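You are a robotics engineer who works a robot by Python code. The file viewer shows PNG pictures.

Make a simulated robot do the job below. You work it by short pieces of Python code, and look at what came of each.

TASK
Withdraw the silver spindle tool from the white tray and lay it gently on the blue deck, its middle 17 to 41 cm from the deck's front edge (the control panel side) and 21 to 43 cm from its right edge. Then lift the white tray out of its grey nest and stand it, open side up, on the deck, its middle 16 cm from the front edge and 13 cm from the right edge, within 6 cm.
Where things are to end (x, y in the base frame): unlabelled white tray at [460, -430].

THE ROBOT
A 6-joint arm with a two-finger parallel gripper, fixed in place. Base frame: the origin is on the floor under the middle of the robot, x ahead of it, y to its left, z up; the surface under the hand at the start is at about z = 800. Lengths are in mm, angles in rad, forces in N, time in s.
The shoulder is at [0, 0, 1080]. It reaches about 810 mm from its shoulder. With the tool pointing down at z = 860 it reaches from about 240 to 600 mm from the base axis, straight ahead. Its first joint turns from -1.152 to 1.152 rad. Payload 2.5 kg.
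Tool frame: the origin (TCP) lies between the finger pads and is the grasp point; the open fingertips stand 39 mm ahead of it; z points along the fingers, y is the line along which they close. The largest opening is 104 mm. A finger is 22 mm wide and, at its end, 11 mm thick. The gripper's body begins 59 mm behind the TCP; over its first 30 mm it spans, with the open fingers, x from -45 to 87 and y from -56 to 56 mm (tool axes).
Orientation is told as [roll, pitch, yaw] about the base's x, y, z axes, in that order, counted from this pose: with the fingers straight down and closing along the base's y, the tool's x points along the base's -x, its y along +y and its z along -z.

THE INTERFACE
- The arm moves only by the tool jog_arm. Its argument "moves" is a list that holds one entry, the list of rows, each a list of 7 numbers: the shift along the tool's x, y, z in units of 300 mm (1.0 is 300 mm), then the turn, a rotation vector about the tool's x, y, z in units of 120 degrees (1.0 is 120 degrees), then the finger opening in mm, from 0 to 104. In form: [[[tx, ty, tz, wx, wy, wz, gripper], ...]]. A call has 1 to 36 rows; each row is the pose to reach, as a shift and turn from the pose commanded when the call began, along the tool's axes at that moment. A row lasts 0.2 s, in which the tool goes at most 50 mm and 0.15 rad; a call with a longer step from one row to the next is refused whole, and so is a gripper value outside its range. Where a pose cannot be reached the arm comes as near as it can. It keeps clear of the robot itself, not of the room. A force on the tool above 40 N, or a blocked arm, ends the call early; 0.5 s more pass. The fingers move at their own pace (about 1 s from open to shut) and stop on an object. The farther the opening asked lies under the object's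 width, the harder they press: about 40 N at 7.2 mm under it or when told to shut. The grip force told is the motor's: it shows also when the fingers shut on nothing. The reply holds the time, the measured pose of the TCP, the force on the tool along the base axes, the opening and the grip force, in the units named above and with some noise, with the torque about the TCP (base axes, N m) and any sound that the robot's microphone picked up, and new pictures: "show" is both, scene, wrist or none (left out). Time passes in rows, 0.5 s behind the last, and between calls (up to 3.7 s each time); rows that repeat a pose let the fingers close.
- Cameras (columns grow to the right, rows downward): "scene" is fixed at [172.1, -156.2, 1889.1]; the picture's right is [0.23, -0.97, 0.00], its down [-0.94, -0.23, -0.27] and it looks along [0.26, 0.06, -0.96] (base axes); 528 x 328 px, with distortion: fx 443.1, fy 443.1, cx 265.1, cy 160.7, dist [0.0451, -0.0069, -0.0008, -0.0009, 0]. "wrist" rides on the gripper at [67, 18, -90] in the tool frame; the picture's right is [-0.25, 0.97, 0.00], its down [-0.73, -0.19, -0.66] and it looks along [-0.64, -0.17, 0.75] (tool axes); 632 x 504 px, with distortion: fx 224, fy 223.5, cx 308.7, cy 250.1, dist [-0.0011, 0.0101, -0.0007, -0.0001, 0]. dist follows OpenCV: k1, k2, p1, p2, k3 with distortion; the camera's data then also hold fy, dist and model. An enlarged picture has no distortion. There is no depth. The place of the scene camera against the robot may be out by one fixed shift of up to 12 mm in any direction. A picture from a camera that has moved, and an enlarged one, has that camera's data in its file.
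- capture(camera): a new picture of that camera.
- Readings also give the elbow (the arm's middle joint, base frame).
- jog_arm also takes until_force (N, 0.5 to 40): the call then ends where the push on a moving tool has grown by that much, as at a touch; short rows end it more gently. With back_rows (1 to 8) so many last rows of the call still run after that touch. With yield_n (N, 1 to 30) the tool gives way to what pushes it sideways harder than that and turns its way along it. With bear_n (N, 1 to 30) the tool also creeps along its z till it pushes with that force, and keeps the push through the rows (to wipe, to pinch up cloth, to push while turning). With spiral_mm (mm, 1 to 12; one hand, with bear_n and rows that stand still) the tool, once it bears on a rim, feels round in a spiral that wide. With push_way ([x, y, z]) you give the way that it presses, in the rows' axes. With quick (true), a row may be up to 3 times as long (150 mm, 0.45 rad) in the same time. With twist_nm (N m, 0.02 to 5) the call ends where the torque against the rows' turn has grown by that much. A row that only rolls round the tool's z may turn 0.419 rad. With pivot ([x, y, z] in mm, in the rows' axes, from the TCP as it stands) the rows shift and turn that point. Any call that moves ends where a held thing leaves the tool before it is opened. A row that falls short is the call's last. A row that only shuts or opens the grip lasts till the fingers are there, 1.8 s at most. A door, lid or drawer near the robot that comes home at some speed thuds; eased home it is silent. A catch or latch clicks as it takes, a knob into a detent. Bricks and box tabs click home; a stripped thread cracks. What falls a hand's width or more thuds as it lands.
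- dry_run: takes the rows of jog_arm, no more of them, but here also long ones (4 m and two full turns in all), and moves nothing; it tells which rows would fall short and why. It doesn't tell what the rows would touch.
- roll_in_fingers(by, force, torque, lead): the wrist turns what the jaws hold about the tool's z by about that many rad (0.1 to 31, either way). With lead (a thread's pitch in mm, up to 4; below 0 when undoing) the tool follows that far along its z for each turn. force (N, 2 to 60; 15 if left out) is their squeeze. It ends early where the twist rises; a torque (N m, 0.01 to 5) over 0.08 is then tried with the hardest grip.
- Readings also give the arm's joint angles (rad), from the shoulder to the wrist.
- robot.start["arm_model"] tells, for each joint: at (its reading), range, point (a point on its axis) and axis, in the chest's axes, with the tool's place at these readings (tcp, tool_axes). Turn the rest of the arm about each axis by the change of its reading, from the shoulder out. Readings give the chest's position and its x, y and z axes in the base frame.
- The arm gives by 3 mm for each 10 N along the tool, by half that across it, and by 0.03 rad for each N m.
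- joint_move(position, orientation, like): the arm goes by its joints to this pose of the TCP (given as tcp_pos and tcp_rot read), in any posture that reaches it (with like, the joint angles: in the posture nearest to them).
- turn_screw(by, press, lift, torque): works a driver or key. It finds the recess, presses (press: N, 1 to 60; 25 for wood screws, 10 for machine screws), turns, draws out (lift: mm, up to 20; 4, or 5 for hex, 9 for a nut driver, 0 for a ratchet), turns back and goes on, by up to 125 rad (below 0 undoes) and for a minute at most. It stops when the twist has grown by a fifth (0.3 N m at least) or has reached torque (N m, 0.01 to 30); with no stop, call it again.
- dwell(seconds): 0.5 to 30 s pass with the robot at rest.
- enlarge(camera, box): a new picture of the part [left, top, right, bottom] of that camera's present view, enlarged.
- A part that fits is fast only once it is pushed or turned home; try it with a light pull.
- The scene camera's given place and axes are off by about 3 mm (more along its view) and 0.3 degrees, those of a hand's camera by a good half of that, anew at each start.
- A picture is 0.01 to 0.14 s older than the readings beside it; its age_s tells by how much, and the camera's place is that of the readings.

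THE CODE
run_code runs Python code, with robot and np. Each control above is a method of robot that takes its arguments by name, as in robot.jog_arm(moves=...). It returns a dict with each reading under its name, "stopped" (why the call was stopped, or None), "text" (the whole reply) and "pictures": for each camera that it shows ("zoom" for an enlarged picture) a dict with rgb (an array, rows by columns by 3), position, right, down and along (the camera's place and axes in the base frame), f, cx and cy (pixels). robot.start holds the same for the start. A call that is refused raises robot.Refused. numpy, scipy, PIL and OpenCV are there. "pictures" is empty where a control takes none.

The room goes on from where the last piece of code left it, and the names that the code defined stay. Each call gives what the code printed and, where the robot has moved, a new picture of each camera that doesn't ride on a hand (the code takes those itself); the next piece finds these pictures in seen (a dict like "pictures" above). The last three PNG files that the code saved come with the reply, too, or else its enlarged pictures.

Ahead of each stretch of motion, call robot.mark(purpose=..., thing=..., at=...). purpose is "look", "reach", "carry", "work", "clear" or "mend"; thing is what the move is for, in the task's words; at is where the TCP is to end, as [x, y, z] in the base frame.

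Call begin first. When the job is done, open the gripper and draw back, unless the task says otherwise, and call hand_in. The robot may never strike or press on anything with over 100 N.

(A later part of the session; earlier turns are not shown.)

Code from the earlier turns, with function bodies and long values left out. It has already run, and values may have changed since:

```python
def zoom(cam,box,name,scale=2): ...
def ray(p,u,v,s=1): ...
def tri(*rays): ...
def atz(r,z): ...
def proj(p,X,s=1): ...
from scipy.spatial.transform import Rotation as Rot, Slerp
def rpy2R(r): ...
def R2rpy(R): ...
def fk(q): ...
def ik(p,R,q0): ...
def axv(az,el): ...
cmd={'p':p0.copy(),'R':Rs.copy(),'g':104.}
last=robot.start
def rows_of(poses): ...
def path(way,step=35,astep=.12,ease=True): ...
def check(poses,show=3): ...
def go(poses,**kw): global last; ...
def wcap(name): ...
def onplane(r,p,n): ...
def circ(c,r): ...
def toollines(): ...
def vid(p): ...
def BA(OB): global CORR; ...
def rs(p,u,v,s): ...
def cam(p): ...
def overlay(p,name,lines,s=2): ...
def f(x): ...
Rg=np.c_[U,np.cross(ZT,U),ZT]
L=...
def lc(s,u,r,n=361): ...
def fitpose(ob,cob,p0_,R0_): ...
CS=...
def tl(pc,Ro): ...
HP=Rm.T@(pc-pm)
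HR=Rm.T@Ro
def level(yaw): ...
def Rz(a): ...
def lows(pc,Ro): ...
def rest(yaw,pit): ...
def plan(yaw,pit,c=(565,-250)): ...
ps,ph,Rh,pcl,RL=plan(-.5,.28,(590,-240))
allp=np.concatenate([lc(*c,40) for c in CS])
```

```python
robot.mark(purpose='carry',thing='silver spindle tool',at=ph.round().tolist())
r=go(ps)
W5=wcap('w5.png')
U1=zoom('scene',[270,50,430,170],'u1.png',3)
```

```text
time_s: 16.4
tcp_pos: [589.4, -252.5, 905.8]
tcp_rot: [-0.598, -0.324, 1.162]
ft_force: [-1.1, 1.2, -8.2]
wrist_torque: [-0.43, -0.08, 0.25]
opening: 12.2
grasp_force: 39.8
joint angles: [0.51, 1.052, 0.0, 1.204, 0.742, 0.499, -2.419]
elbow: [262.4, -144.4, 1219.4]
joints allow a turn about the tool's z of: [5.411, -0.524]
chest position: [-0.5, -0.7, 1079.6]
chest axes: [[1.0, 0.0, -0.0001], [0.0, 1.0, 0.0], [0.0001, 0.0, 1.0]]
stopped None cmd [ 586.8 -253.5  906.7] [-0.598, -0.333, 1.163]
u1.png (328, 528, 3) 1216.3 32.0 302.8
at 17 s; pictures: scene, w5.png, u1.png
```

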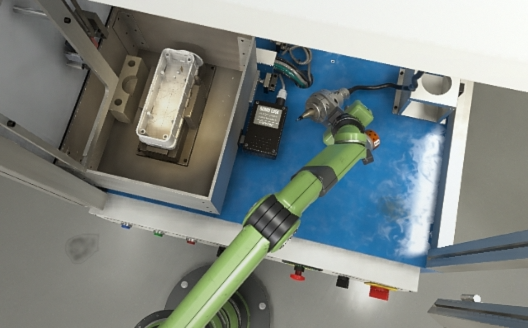

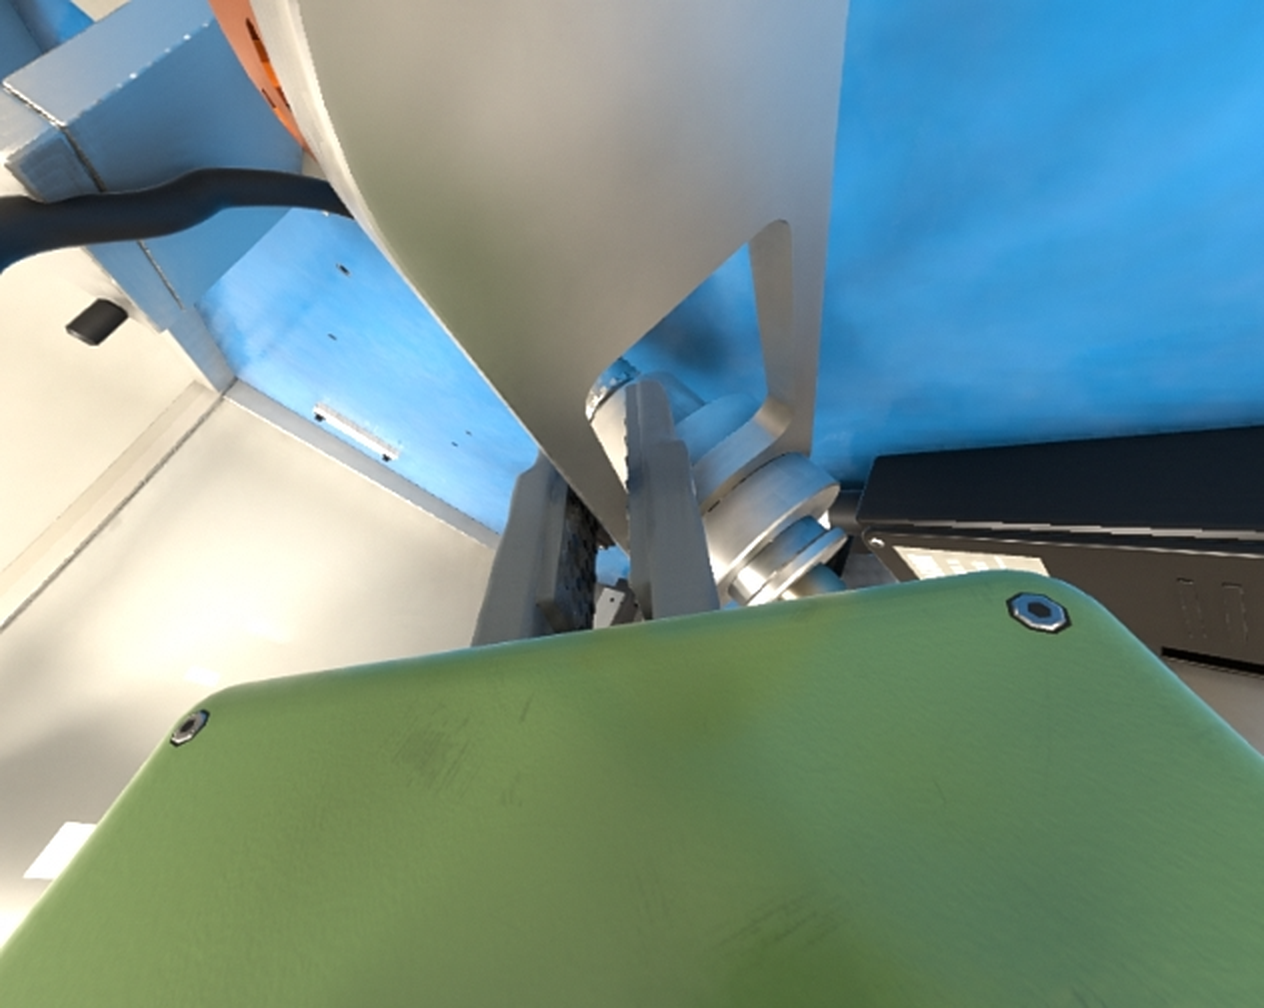

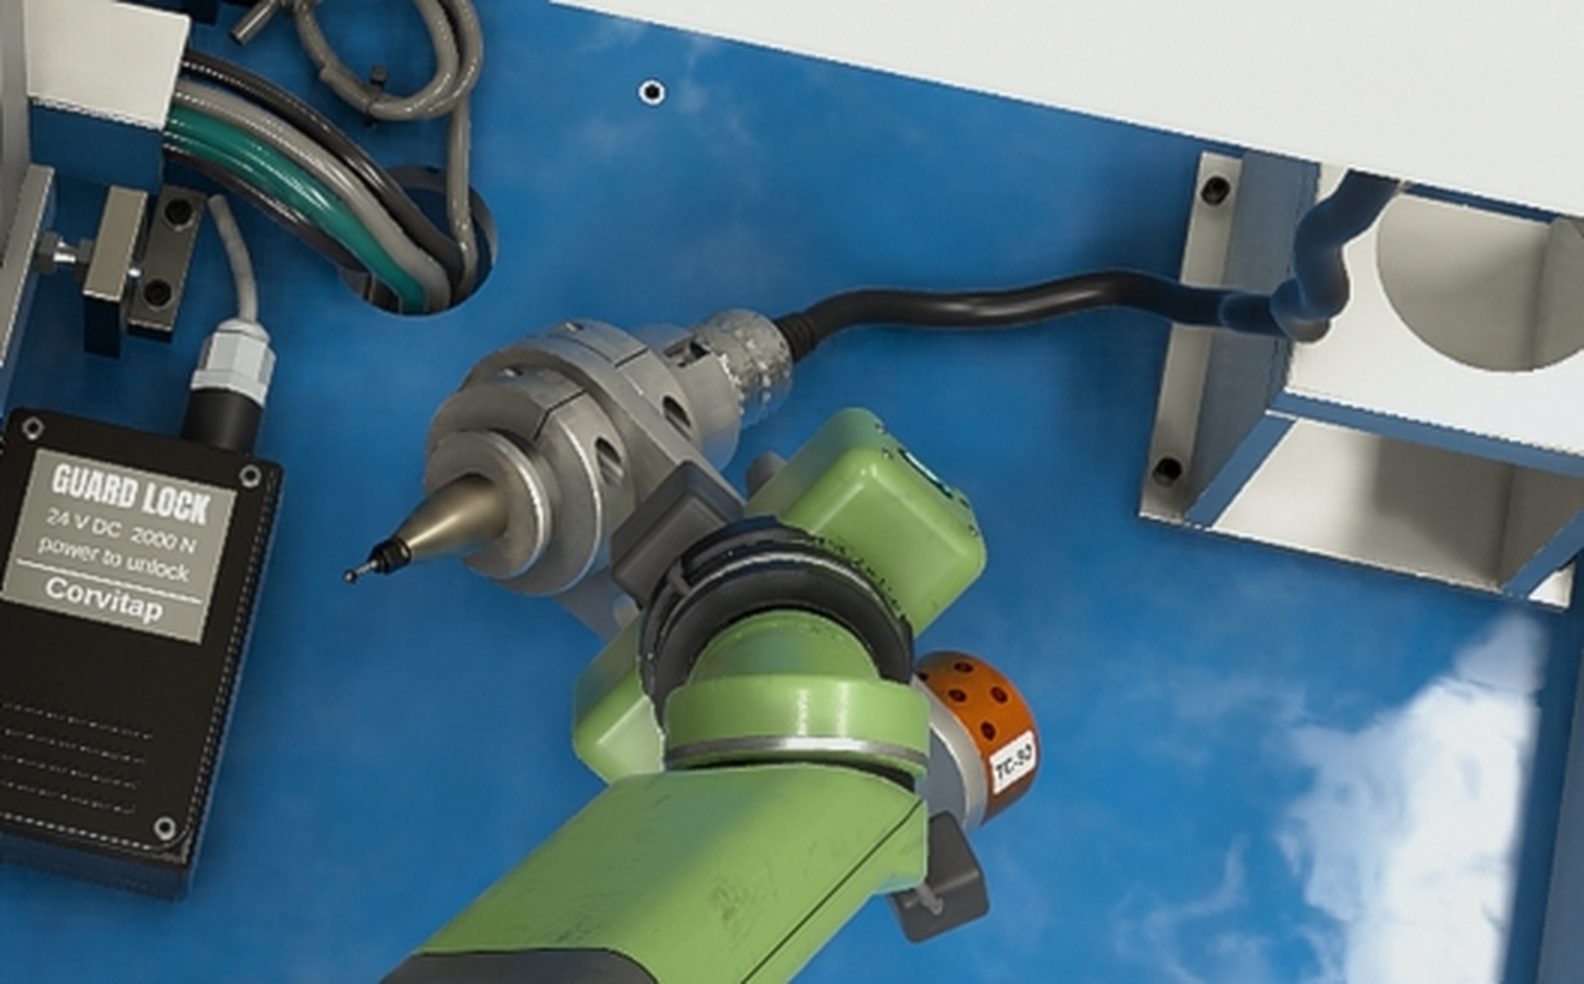

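```python
ob=[('o1',U1,989,730,3),('o2',U1,958,695,3),('o4',U1,999,694,3),('o5',U1,964,667,3),('tip',U1,351,576,3),('slit1front',U1,548,411,3),('slit1back',U1,583,390,3),('slit2front',U1,613,367,3),('slit2back',U1,645,348,3)]
cob=[((-21.5,0,33.3),W5,838,487,2),((-21.5,0,33.3),W5,760,540,2),((-5.6,0,33.3),W5,790,453,2)]
L['winA']=np.array([-5.6,112.9,15.7]);ob.append(('winA',W5,780,220,2))
pc,Ro=fitpose(ob,cob,pcl+[0,0,55],RL)
print(pc,np.round(Ro.T,3).tolist(),lows(pc,Ro))
pm=np.array(last['tcp_pos']);Rm=rpy2R(last['tcp_rot'])
HP=Rm.T@(pc-pm);HR=Rm.T@Ro;print('in hand',HP,np.round(HR.T,3).tolist())
for z in(-27,0,20,39):print('finger line',z,HR.T@(np.array([0,0,z])-HP))
print('tips',[pm+Rm@[x,y,39] for x in(-11,11) for y in(-17,17)])
overlay(U1,'o.png',tl(pc,Ro),3)
T1=zoom('scene',[125,40,225,160],'t1.png',3)
T2=zoom('scene',[140,42,228,97],'t2.png',3)
```

```text
[ 0.4  0.2  0.1  0.2  0.1  0.1  0.2 -0.1  0.1  0.   0.1 -0.   0.1  0.2
  0.1  0.5  0.3  0.2 -0.2 -0.  -0.1  0.2 -0.2  0.1 -0.2 -0.6 -0.1 -0.7
 -0.6 -0.7  0.6  1.2  0.1]
[ 606.5 -194.5  883.5] [[0.696, -0.563, -0.446], [-0.565, -0.812, 0.144], [-0.443, 0.152, -0.883]] [852.  883.4 840.4 863.3 878.4 866.2 878.5 836.4 827.3 922.4 820.6]
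in hand [-49.8  28.8  29.1] [[0.369, -0.517, 0.772], [0.874, -0.089, -0.478], [0.316, 0.851, 0.419]]
finger line -27 [-10.   72.9 -32.2]
finger line 0 [ 10.8  60.  -20.9]
finger line 20 [ 26.3  50.4 -12.5]
finger line 39 [40.9 41.3 -4.6]
tips [array([ 629.5, -250.6,  887.8]), array([ 606.1, -233.9,  869.7]), array([ 621.2, -269.8,  880.8]), array([ 597.8, -253. ,  862.7])]
t1.png (328, 528, 3) 1218.0 510.3 330.1
t2.png (328, 528, 3) 2653.4 746.9 707.4
at 17 s; pictures: o.png, t1.png, t2.png
```

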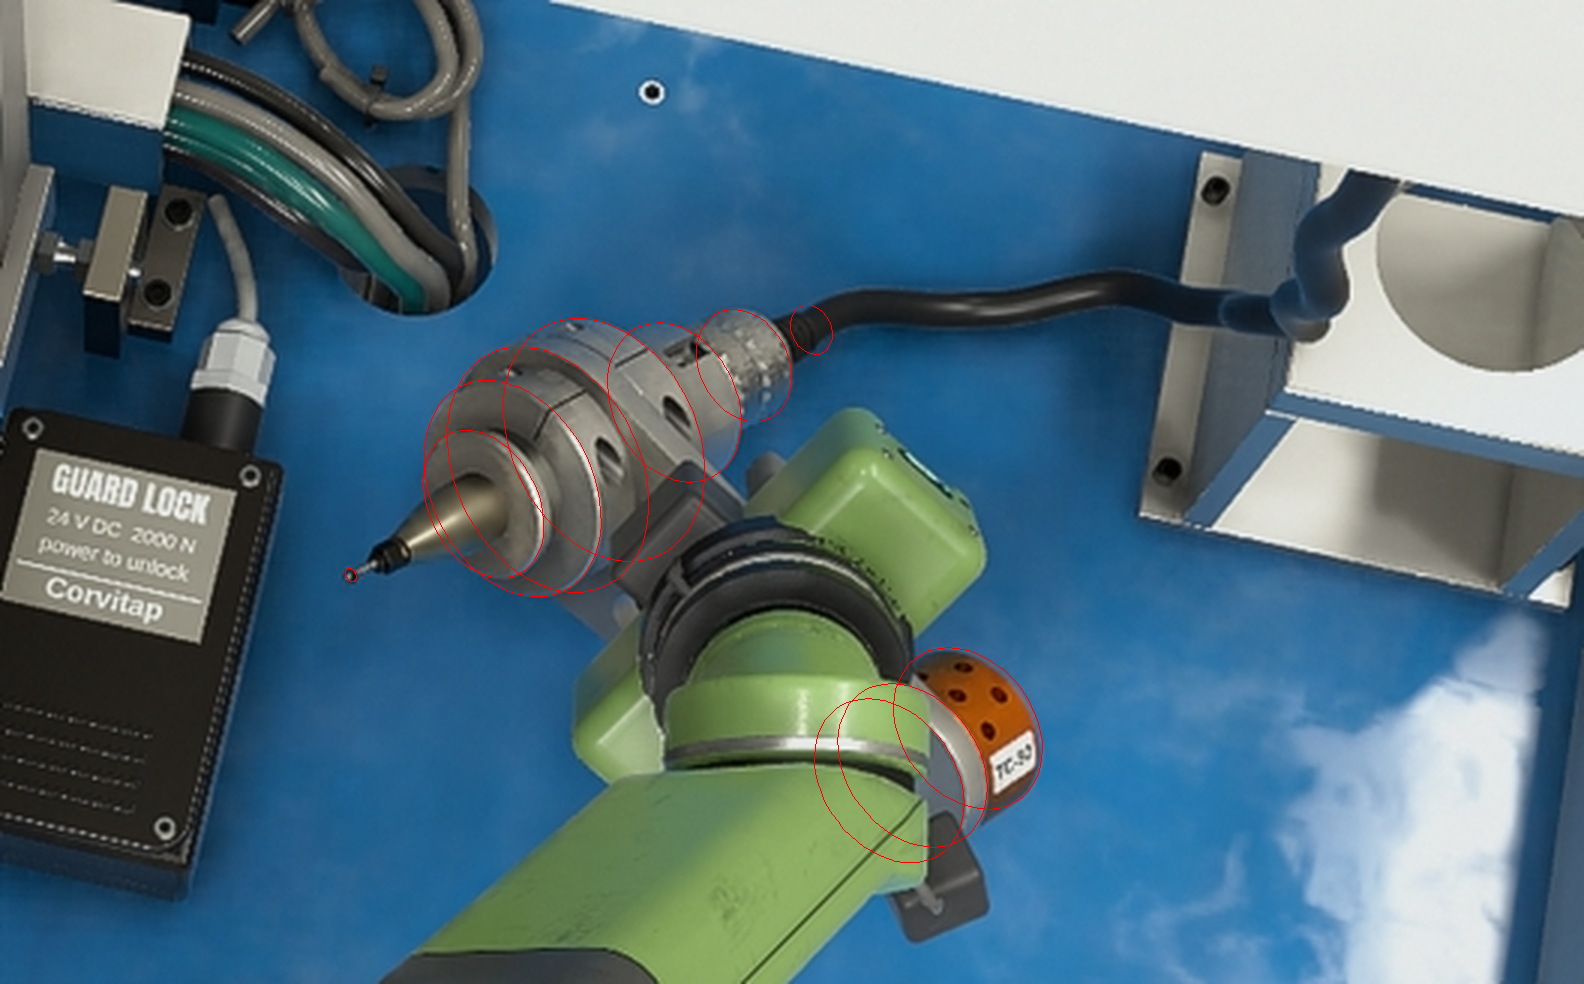

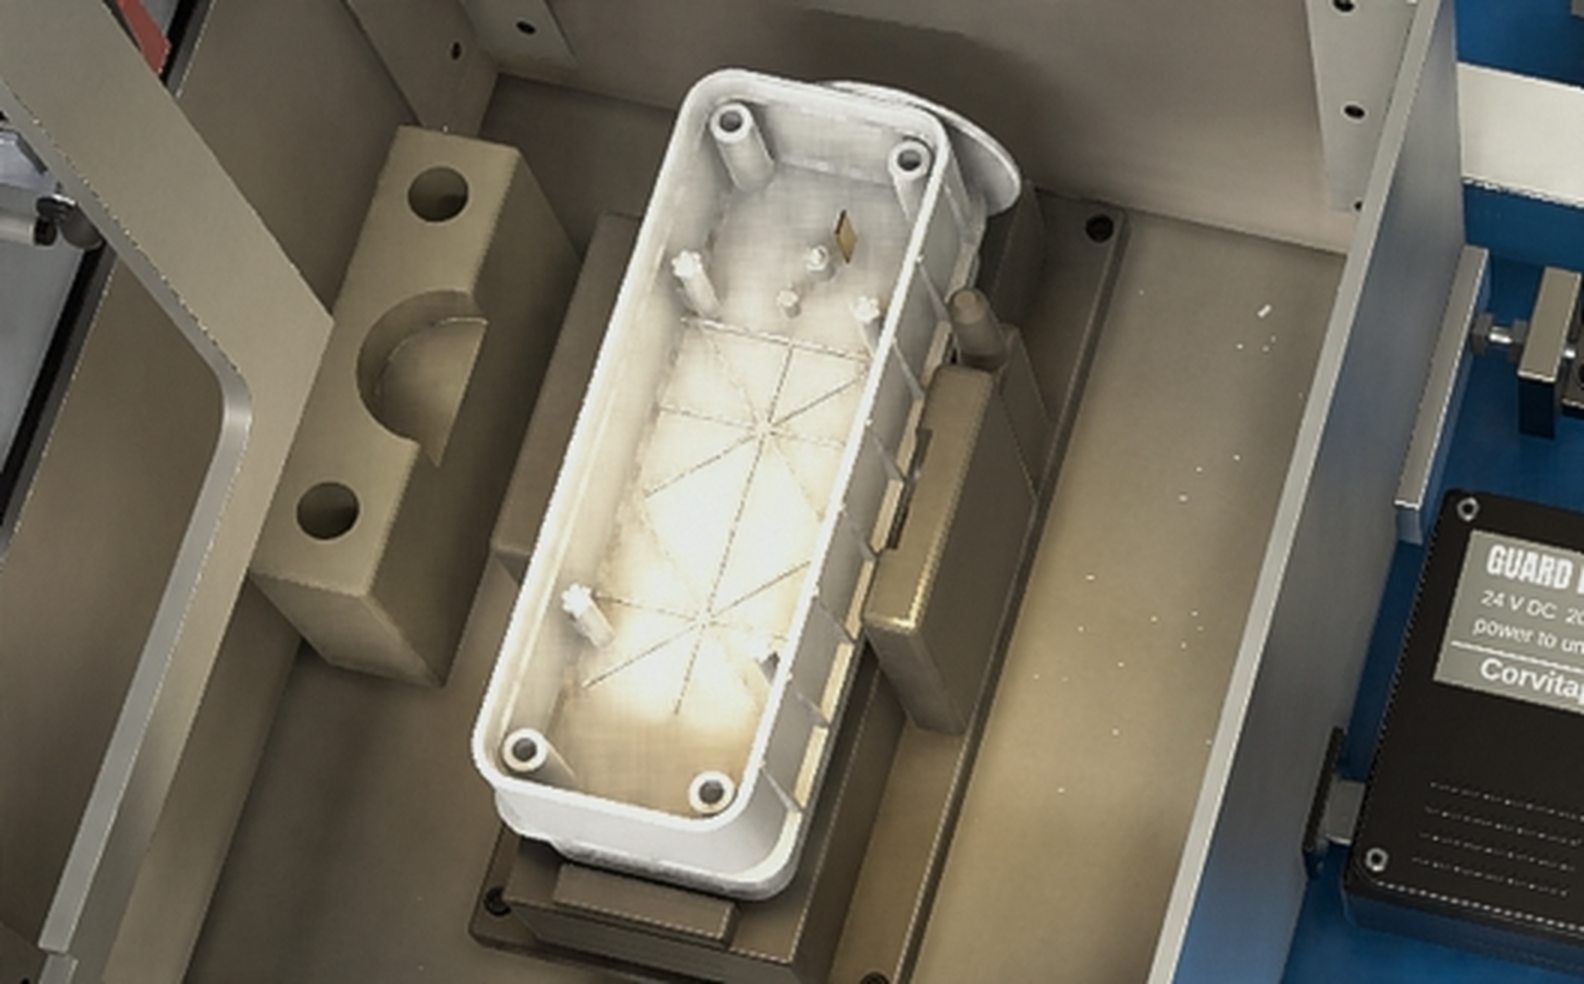

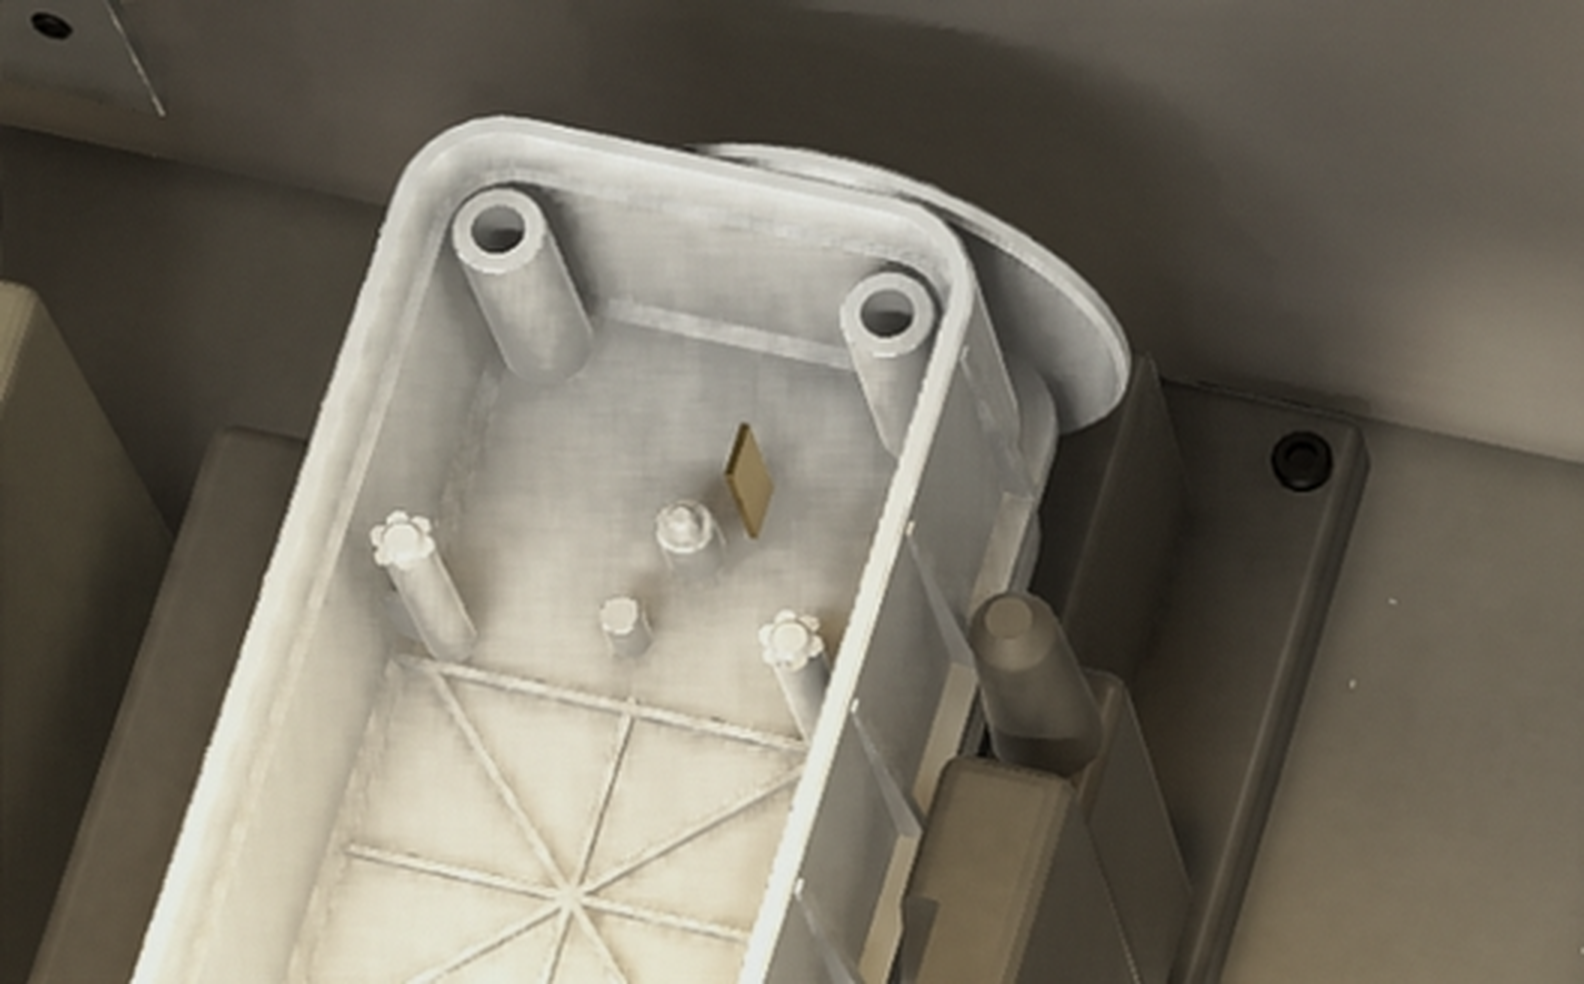

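```python
tgt=np.array([585,-254,848.])
robot.mark(purpose='carry',thing='silver spindle tool',at=tgt.tolist())
r=go(path([(tgt,Rh,0)],step=4,ease=False),until_force=12)
W6=wcap('w6.png')
U2=zoom('scene',[285,70,405,160],'u2.png',3)
```

```text
time_s: 20.0
tcp_pos: [585.9, -253.2, 863.1]
tcp_rot: [-0.595, -0.328, 1.166]
ft_force: [-0.9, 1.4, -6.6]
wrist_torque: [-0.3, 0.04, 0.2]
opening: 12.8
grasp_force: 39.0
joint angles: [0.515, 1.134, 0.0, 1.203, 0.902, 0.454, -2.576]
elbow: [266.4, -153.3, 1197.6]
joints allow a turn about the tool's z of: [5.585, -0.349]
chest position: [-0.5, -0.7, 1079.6]
chest axes: [[1.0, 0.0, -0.0001], [0.0, 1.0, 0.0], [0.0001, 0.0, 1.0]]
stopped in row 14: the force on the tool changed by as much as was asked; the commanded pose now lies on the row's line, as far along as the tool got
stopped stopped in row 14: the force on the tool changed by as much as was asked; the commanded pose now lies on the row's line, as far along as the tool got cmd [ 585.9 -253.2  863.1] [-0.595, -0.328, 1.166]
u2.png (328, 528, 3) 1620.7 -27.4 330.7
at 20 s; pictures: scene, w6.png, u2.png
```

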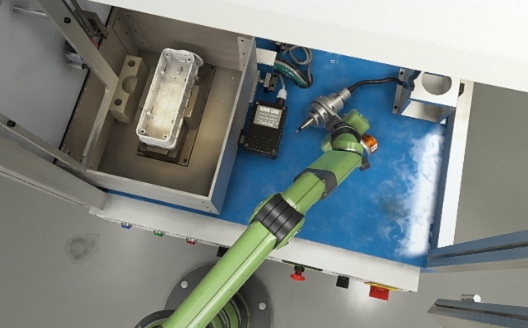

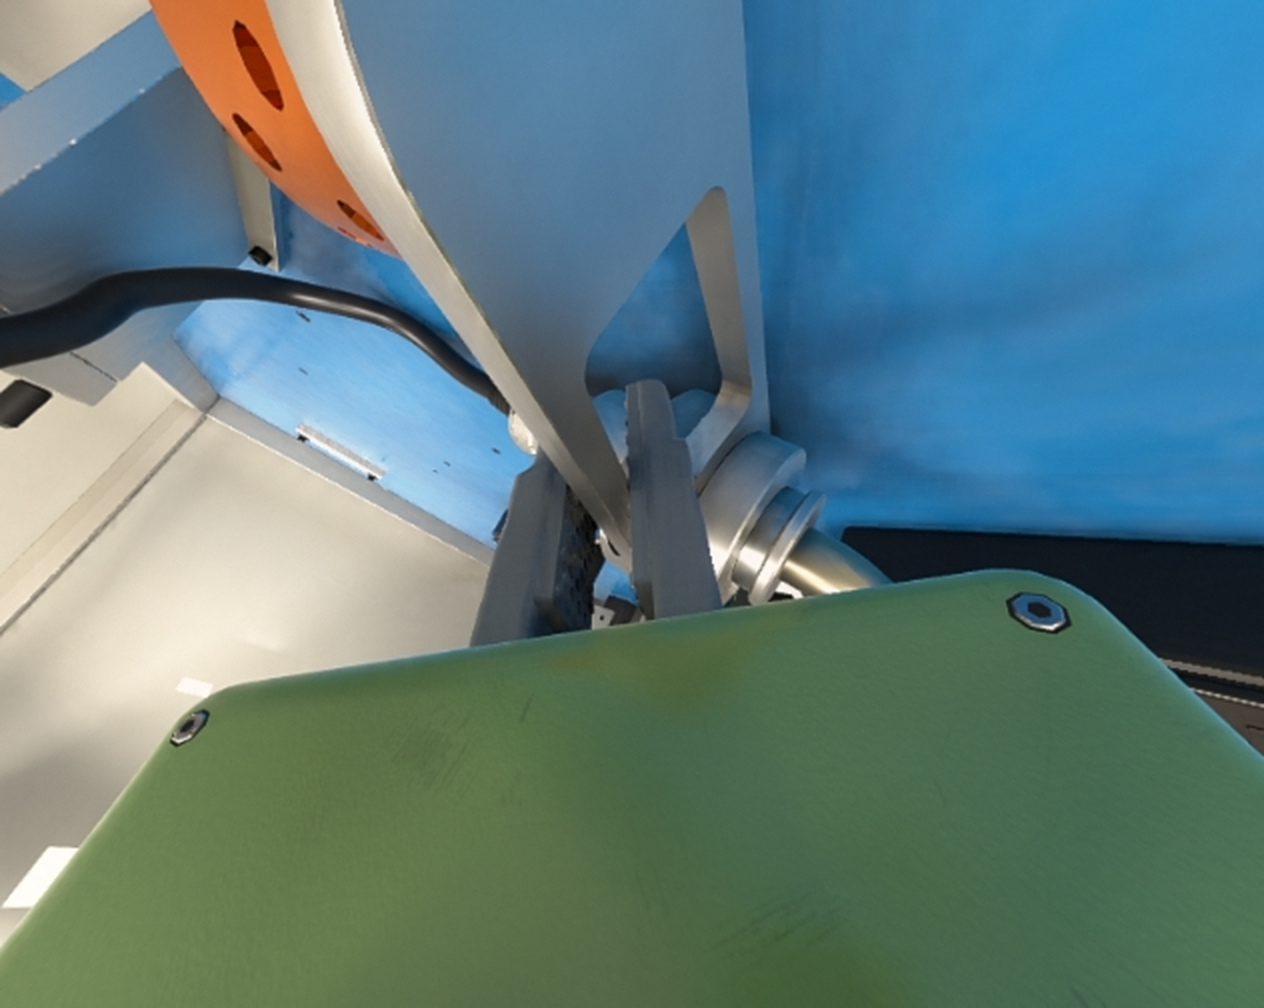

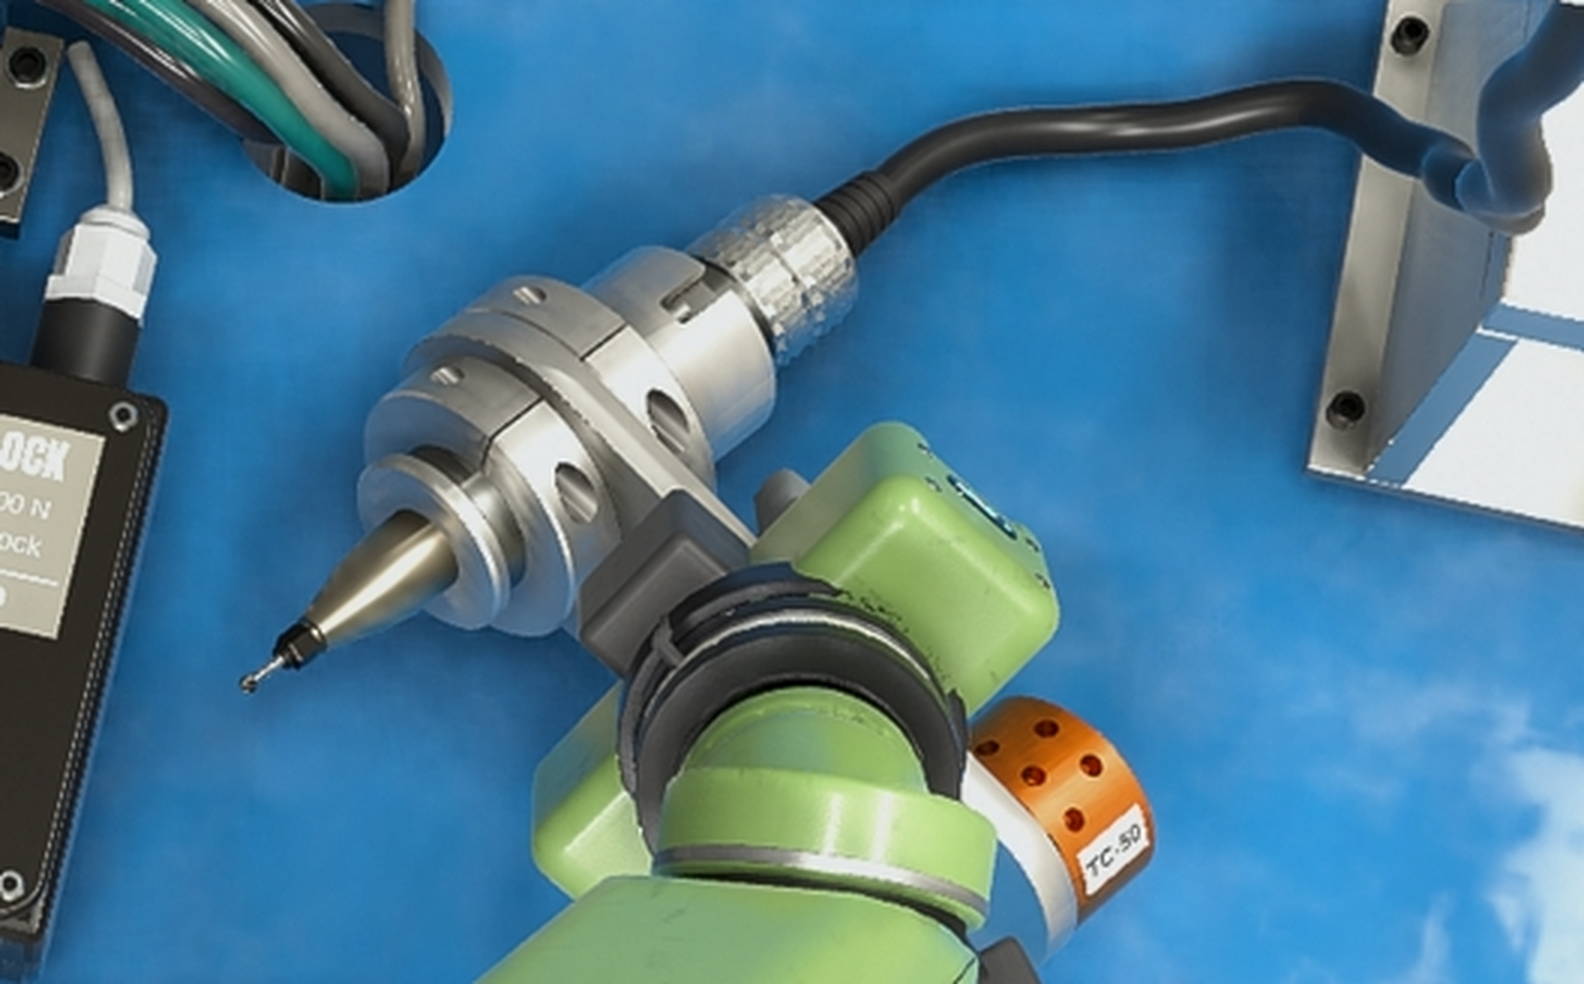

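```python
ob=[('o1',U2,1073,820,3),('o2',U2,1033,775,3),('o3',U2,987,748,3),('o4',U2,1091,765,3),('o5',U2,1047,728,3),('tip',U2,248,684,3),('slit1front',U2,490,436,3),('slit1back',U2,540,399,3),('slit2front',U2,580,359,3),('slit2back',U2,625,325,3),('winA',W6,718,187,2),('o1',W6,260,65,2),('o4',W6,256,142,2),('o2',W6,358,220,2)]
cob=[((-21.5,0,33.3),W6,804,451,2),((-21.5,0,33.3),W6,745,525,2),((-5.6,0,33.3),W6,760,432,2)]
pc,Ro=fitpose(ob,cob,pc-[0,0,40],Ro)
print(pc,np.round(Ro.T,3).tolist(),lows(pc,Ro))
pm=np.array(last['tcp_pos']);Rm=rpy2R(last['tcp_rot'])
HP=Rm.T@(pc-pm);HR=Rm.T@Ro;print('in hand',HP,np.round(HR.T,3).tolist())
for z in(-27,0,20,39):print('finger line',z,HR.T@(np.array([0,0,z])-HP))
print('tips',[pm+Rm@[x,y,39] for x in(-11,11) for y in(-17,17)])
print('lower bar in hand',[HP+HR@[a,u,z] for a in(-5.6,5.6) for u,z in((47,25),(75,22))])
print('cam',pm+Rm@[80,25,-80],'body',pm+Rm@[20,56,-50])
```

```text
[ 0.4  0.5  0.1  0.1  0.5 -0.  -0.1  0.7 -0.1  0.1  0.6 -0.  -0.1  0.8
 -0.2  0.4  0.3  0.1  0.4  0.3  0.1  0.4  0.5  0.1  0.   0.6 -0.   0.3
  0.4  0.1 -0.3 -1.1 -0.5 -0.4 -1.7  0.6 -0.5 -1.5  0.1 -0.3 -1.2 -0.2
  0.2  0.5  0.4]
[ 609.8 -198.2  839.2] [[0.8, -0.563, -0.207], [-0.557, -0.825, 0.093], [-0.224, 0.041, -0.974]] [803.2 828.7 797.8 811.1 826.4 820.7 824.1 803.1 803.  856.1 805.5]
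in hand [-49.1  23.3  34.9] [[0.258, -0.719, 0.645], [0.896, -0.072, -0.439], [0.362, 0.691, 0.626]]
finger line -27 [-10.5  72.8 -37.1]
finger line 0 [  7.   60.9 -20.2]
finger line 20 [19.9 52.2 -7.7]
finger line 39 [32.1 43.8  4.2]
tips [array([ 625.9, -251. ,  845.1]), array([ 602.5, -234.3,  827. ]), array([ 617.7, -270.2,  838. ]), array([ 594.3, -253.5,  820. ])]
lower bar in hand [array([ 0.6, 41.2, 26.3]), array([24.6, 37.2, 12.1]), array([ 3.5, 33.2, 33.5]), array([27.5, 29.1, 19.3])]
cam [ 489.2 -312.5  886.8] body [ 508.8 -244.3  866.1]
at 20 s; pictures: none, as the robot has not moved
```

```python
a=Ro[:,0].copy();a[2]=0;a/=np.linalg.norm(a)
X=pc+lc(20.5,0,38)@Ro.T;piv=X[X[:,2].argmin()]
for ang in (.16,.18):
  Q=Rot.from_rotvec(a*ang).as_matrix()
  pc2=piv+Q@(pc-piv);print(ang,lows(pc2,Q@Ro))
bar=pm+Rm@[0,0,-12]
for fr in (1,.7,.5):
    R2=Rot.from_rotvec(a*.175*fr).as_matrix()@Rm
    p2=piv+Rot.from_rotvec(a*.175).as_matrix()@(bar-piv)-R2@[0,0,-12]
    q=np.array(last['joint angles'])
    q,e=ik(p2,R2,q);print(fr,p2,np.round(q,2).tolist(),e)
    q,e=ik(p2-70*R2[:,2],R2,q);print('   out',np.round(q,2).tolist(),e)
    print('   tips',np.array([(p2+R2@[x,y,39])[2] for x in(-11,11) for y in(-23,23)]),'cam',p2+R2@[87,35,-75],'body',p2+R2@[22,60,-45])
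```

```text
0.16 [802.7 806.3 797.3 810.5 804.  798.4 823.6 802.7 802.7 855.4 805.3]
0.18 [802.5 803.4 797.2 810.4 801.1 795.5 823.4 802.6 802.6 855.2 805.3]
1 [ 579.9 -261.8  851.9] [0.59, 1.19, 0.0, 1.19, 1.18, 0.62, -2.89] 4.0036039740905323e-13
   out [0.66, 1.0, 0.0, 1.43, 1.2, 0.66, -3.0] 1.3261452507817308
   tips [841.6 817.6 831.1 807.1] cam [ 476.5 -322.5  845. ] body [ 503.  -251.5  841.9]
0.7 [ 579.6 -262.1  851.6] [0.57, 1.18, 0.0, 1.2, 1.13, 0.57, -2.83] 7.50190008437678e-12
   out [0.64, 0.98, 0.0, 1.44, 1.18, 0.6, -2.96] 2.675852954599332e-13
   tips [839.9 815.7 830.4 806.2] cam [ 476.1 -323.   850.5] body [ 502.5 -252.3  843.5]
0.5 [ 579.4 -262.4  851.4] [0.56, 1.17, 0.0, 1.2, 1.09, 0.53, -2.79] 1.7411553111619825e-13
   out [0.62, 0.97, 0.0, 1.44, 1.14, 0.56, -2.92] 2.684549152937472e-13
   tips [838.8 814.5 830.  805.7] cam [ 475.9 -323.2  854.1] body [ 502.2 -252.7  844.6]
at 20 s; pictures: none, as the robot has not moved
```

```python
R2=Rot.from_rotvec(a*.175*.8).as_matrix()@Rm
p2=piv+Rot.from_rotvec(a*.17).as_matrix()@(bar-piv)-R2@[0,0,-12]+[0,0,-1.]
robot.mark(purpose='carry',thing='silver spindle tool',at=p2.round().tolist())
r=go(path([(p2,R2,0)],step=2.5,astep=.022))
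W7=wcap('w7.png')
U3=zoom('scene',[285,70,405,160],'u3.png',3)
```

```text
time_s: 21.9
tcp_pos: [579.7, -262.4, 854.7]
tcp_rot: [-0.634, -0.466, 1.188]
ft_force: [-0.9, 3.4, -3.1]
wrist_torque: [-0.22, -0.14, 0.32]
opening: 12.8
grasp_force: 40.2
joint angles: [0.579, 1.183, 0.0, 1.189, 1.136, 0.597, -2.857]
elbow: [263.9, -170.3, 1178.1]
joints allow a turn about the tool's z of: [5.76, -0.175]
chest position: [-0.6, -0.7, 1079.6]
chest axes: [[1.0, 0.0, 0.0], [0.0, 1.0, 0.0], [0.0, 0.0, 1.0]]
stopped None cmd [ 579.9 -261.8  851.1] [-0.627, -0.465, 1.178]
u3.png (328, 528, 3) 1620.7 -27.4 330.7
at 22 s; pictures: scene, w7.png, u3.png
```

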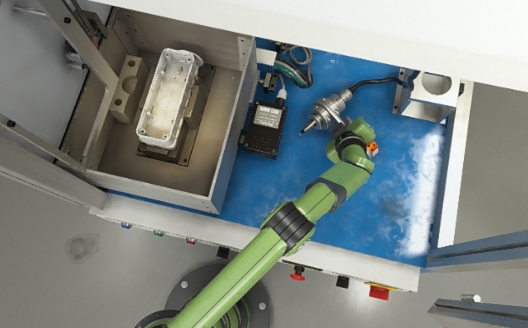

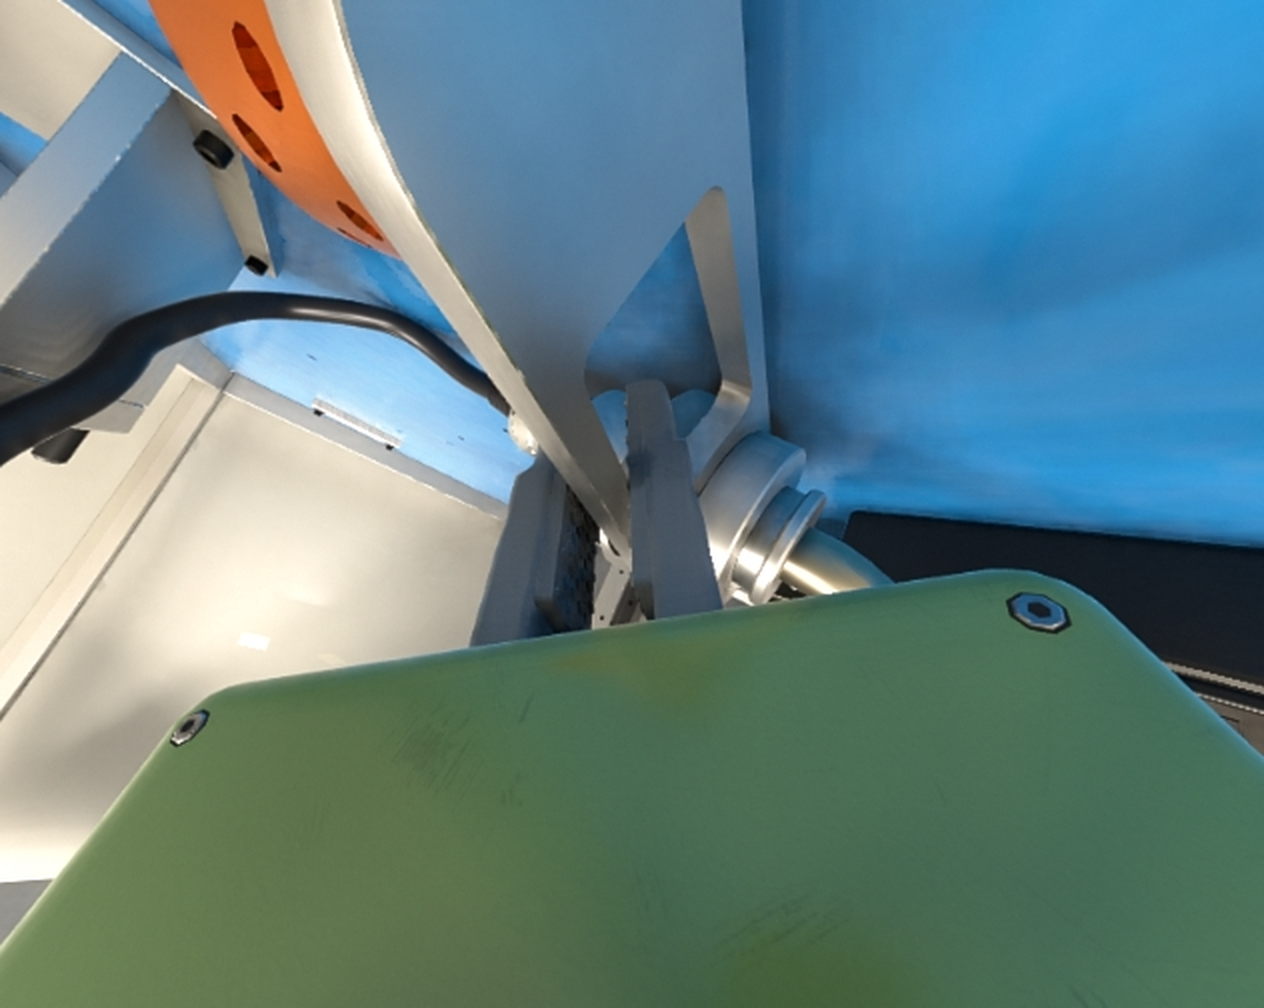

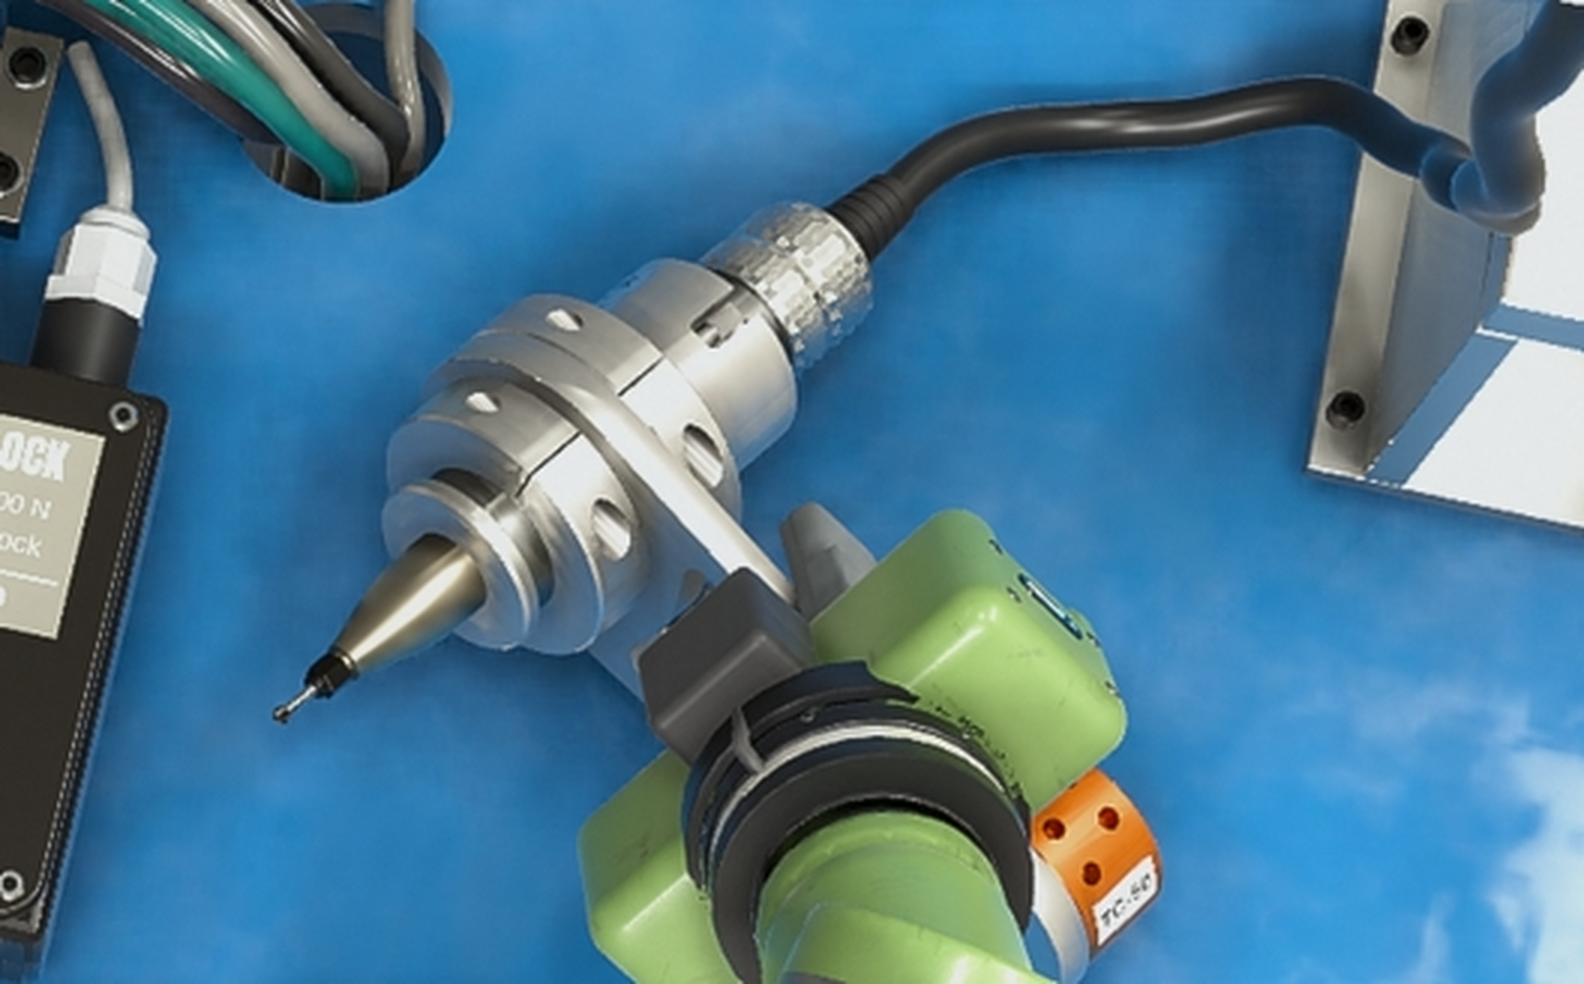

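```python
pm=np.array(last['tcp_pos']);Rm=rpy2R(last['tcp_rot'])
print(lows(pm+Rm@HP,Rm@HR))
cmd['p']=cmd['p']+[0,0,2.5]   # bookkeeping after the force stop
p3=cmd['p']+[0,0,-3.]
r=go(path([(p3,R2,0)],step=1.5,ease=False))
pm=np.array(last['tcp_pos']);Rm=rpy2R(last['tcp_rot'])
print(lows(pm+Rm@HP,Rm@HR))
if r['ft_force'][2]>-2.5:
    robot.mark(purpose='clear',thing='silver spindle tool',at=(p3-75*R2[:,2]).round().tolist())
    r=go([(p3,R2,16),(p3,R2,20),(p3,R2,24)])
W8=wcap('w8.png')
U4=zoom('scene',[285,70,405,160],'u4.png',3)
```

```text
[803.2 809.2 798.  811.  807.  801.5 824.  803.6 803.7 855.5 806.5]
time_s: 22.4
tcp_pos: [579.7, -262.6, 854.5]
tcp_rot: [-0.633, -0.469, 1.192]
ft_force: [-3.5, 4.1, 1.3]
wrist_torque: [-0.13, -0.12, 0.42]
opening: 12.8
grasp_force: 39.8
joint angles: [0.581, 1.185, 0.0, 1.183, 1.133, 0.602, -2.855]
elbow: [264.9, -173.4, 1180.7]
joints allow a turn about the tool's z of: [5.76, -0.175]
chest position: [-0.7, -0.6, 1079.6]
chest axes: [[1.0, 0.0, 0.0001], [0.0, 1.0, -0.0001], [-0.0001, 0.0001, 1.0]]
stopped None cmd [ 579.9 -261.8  850.6] [-0.627, -0.465, 1.178]
[803.2 808.9 798.  811.  806.6 801.1 824.  803.5 803.6 855.6 806.3]
time_s: 24.2
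tcp_pos: [580.0, -262.8, 855.0]
tcp_rot: [-0.632, -0.465, 1.196]
ft_force: [0.1, 0.5, -0.3]
mean force: [-0.26, 0.71, -2.31]
wrist_torque: [-0.04, -0.03, -0.04]
opening: 23.5
grasp_force: 0.1
joint angles: [0.579, 1.185, 0.0, 1.182, 1.121, 0.602, -2.848]
elbow: [264.9, -173.4, 1180.7]
joints allow a turn about the tool's z of: [5.76, -0.175]
chest position: [-0.6, -0.7, 1079.6]
chest axes: [[1.0, 0.0, 0.0], [0.0, 1.0, 0.0], [0.0, 0.0, 1.0]]
stopped None cmd [ 579.9 -261.8  850.6] [-0.627, -0.465, 1.178]
u4.png (328, 528, 3) 1620.7 -27.4 330.7
at 25 s; pictures: scene, w8.png, u4.png
```

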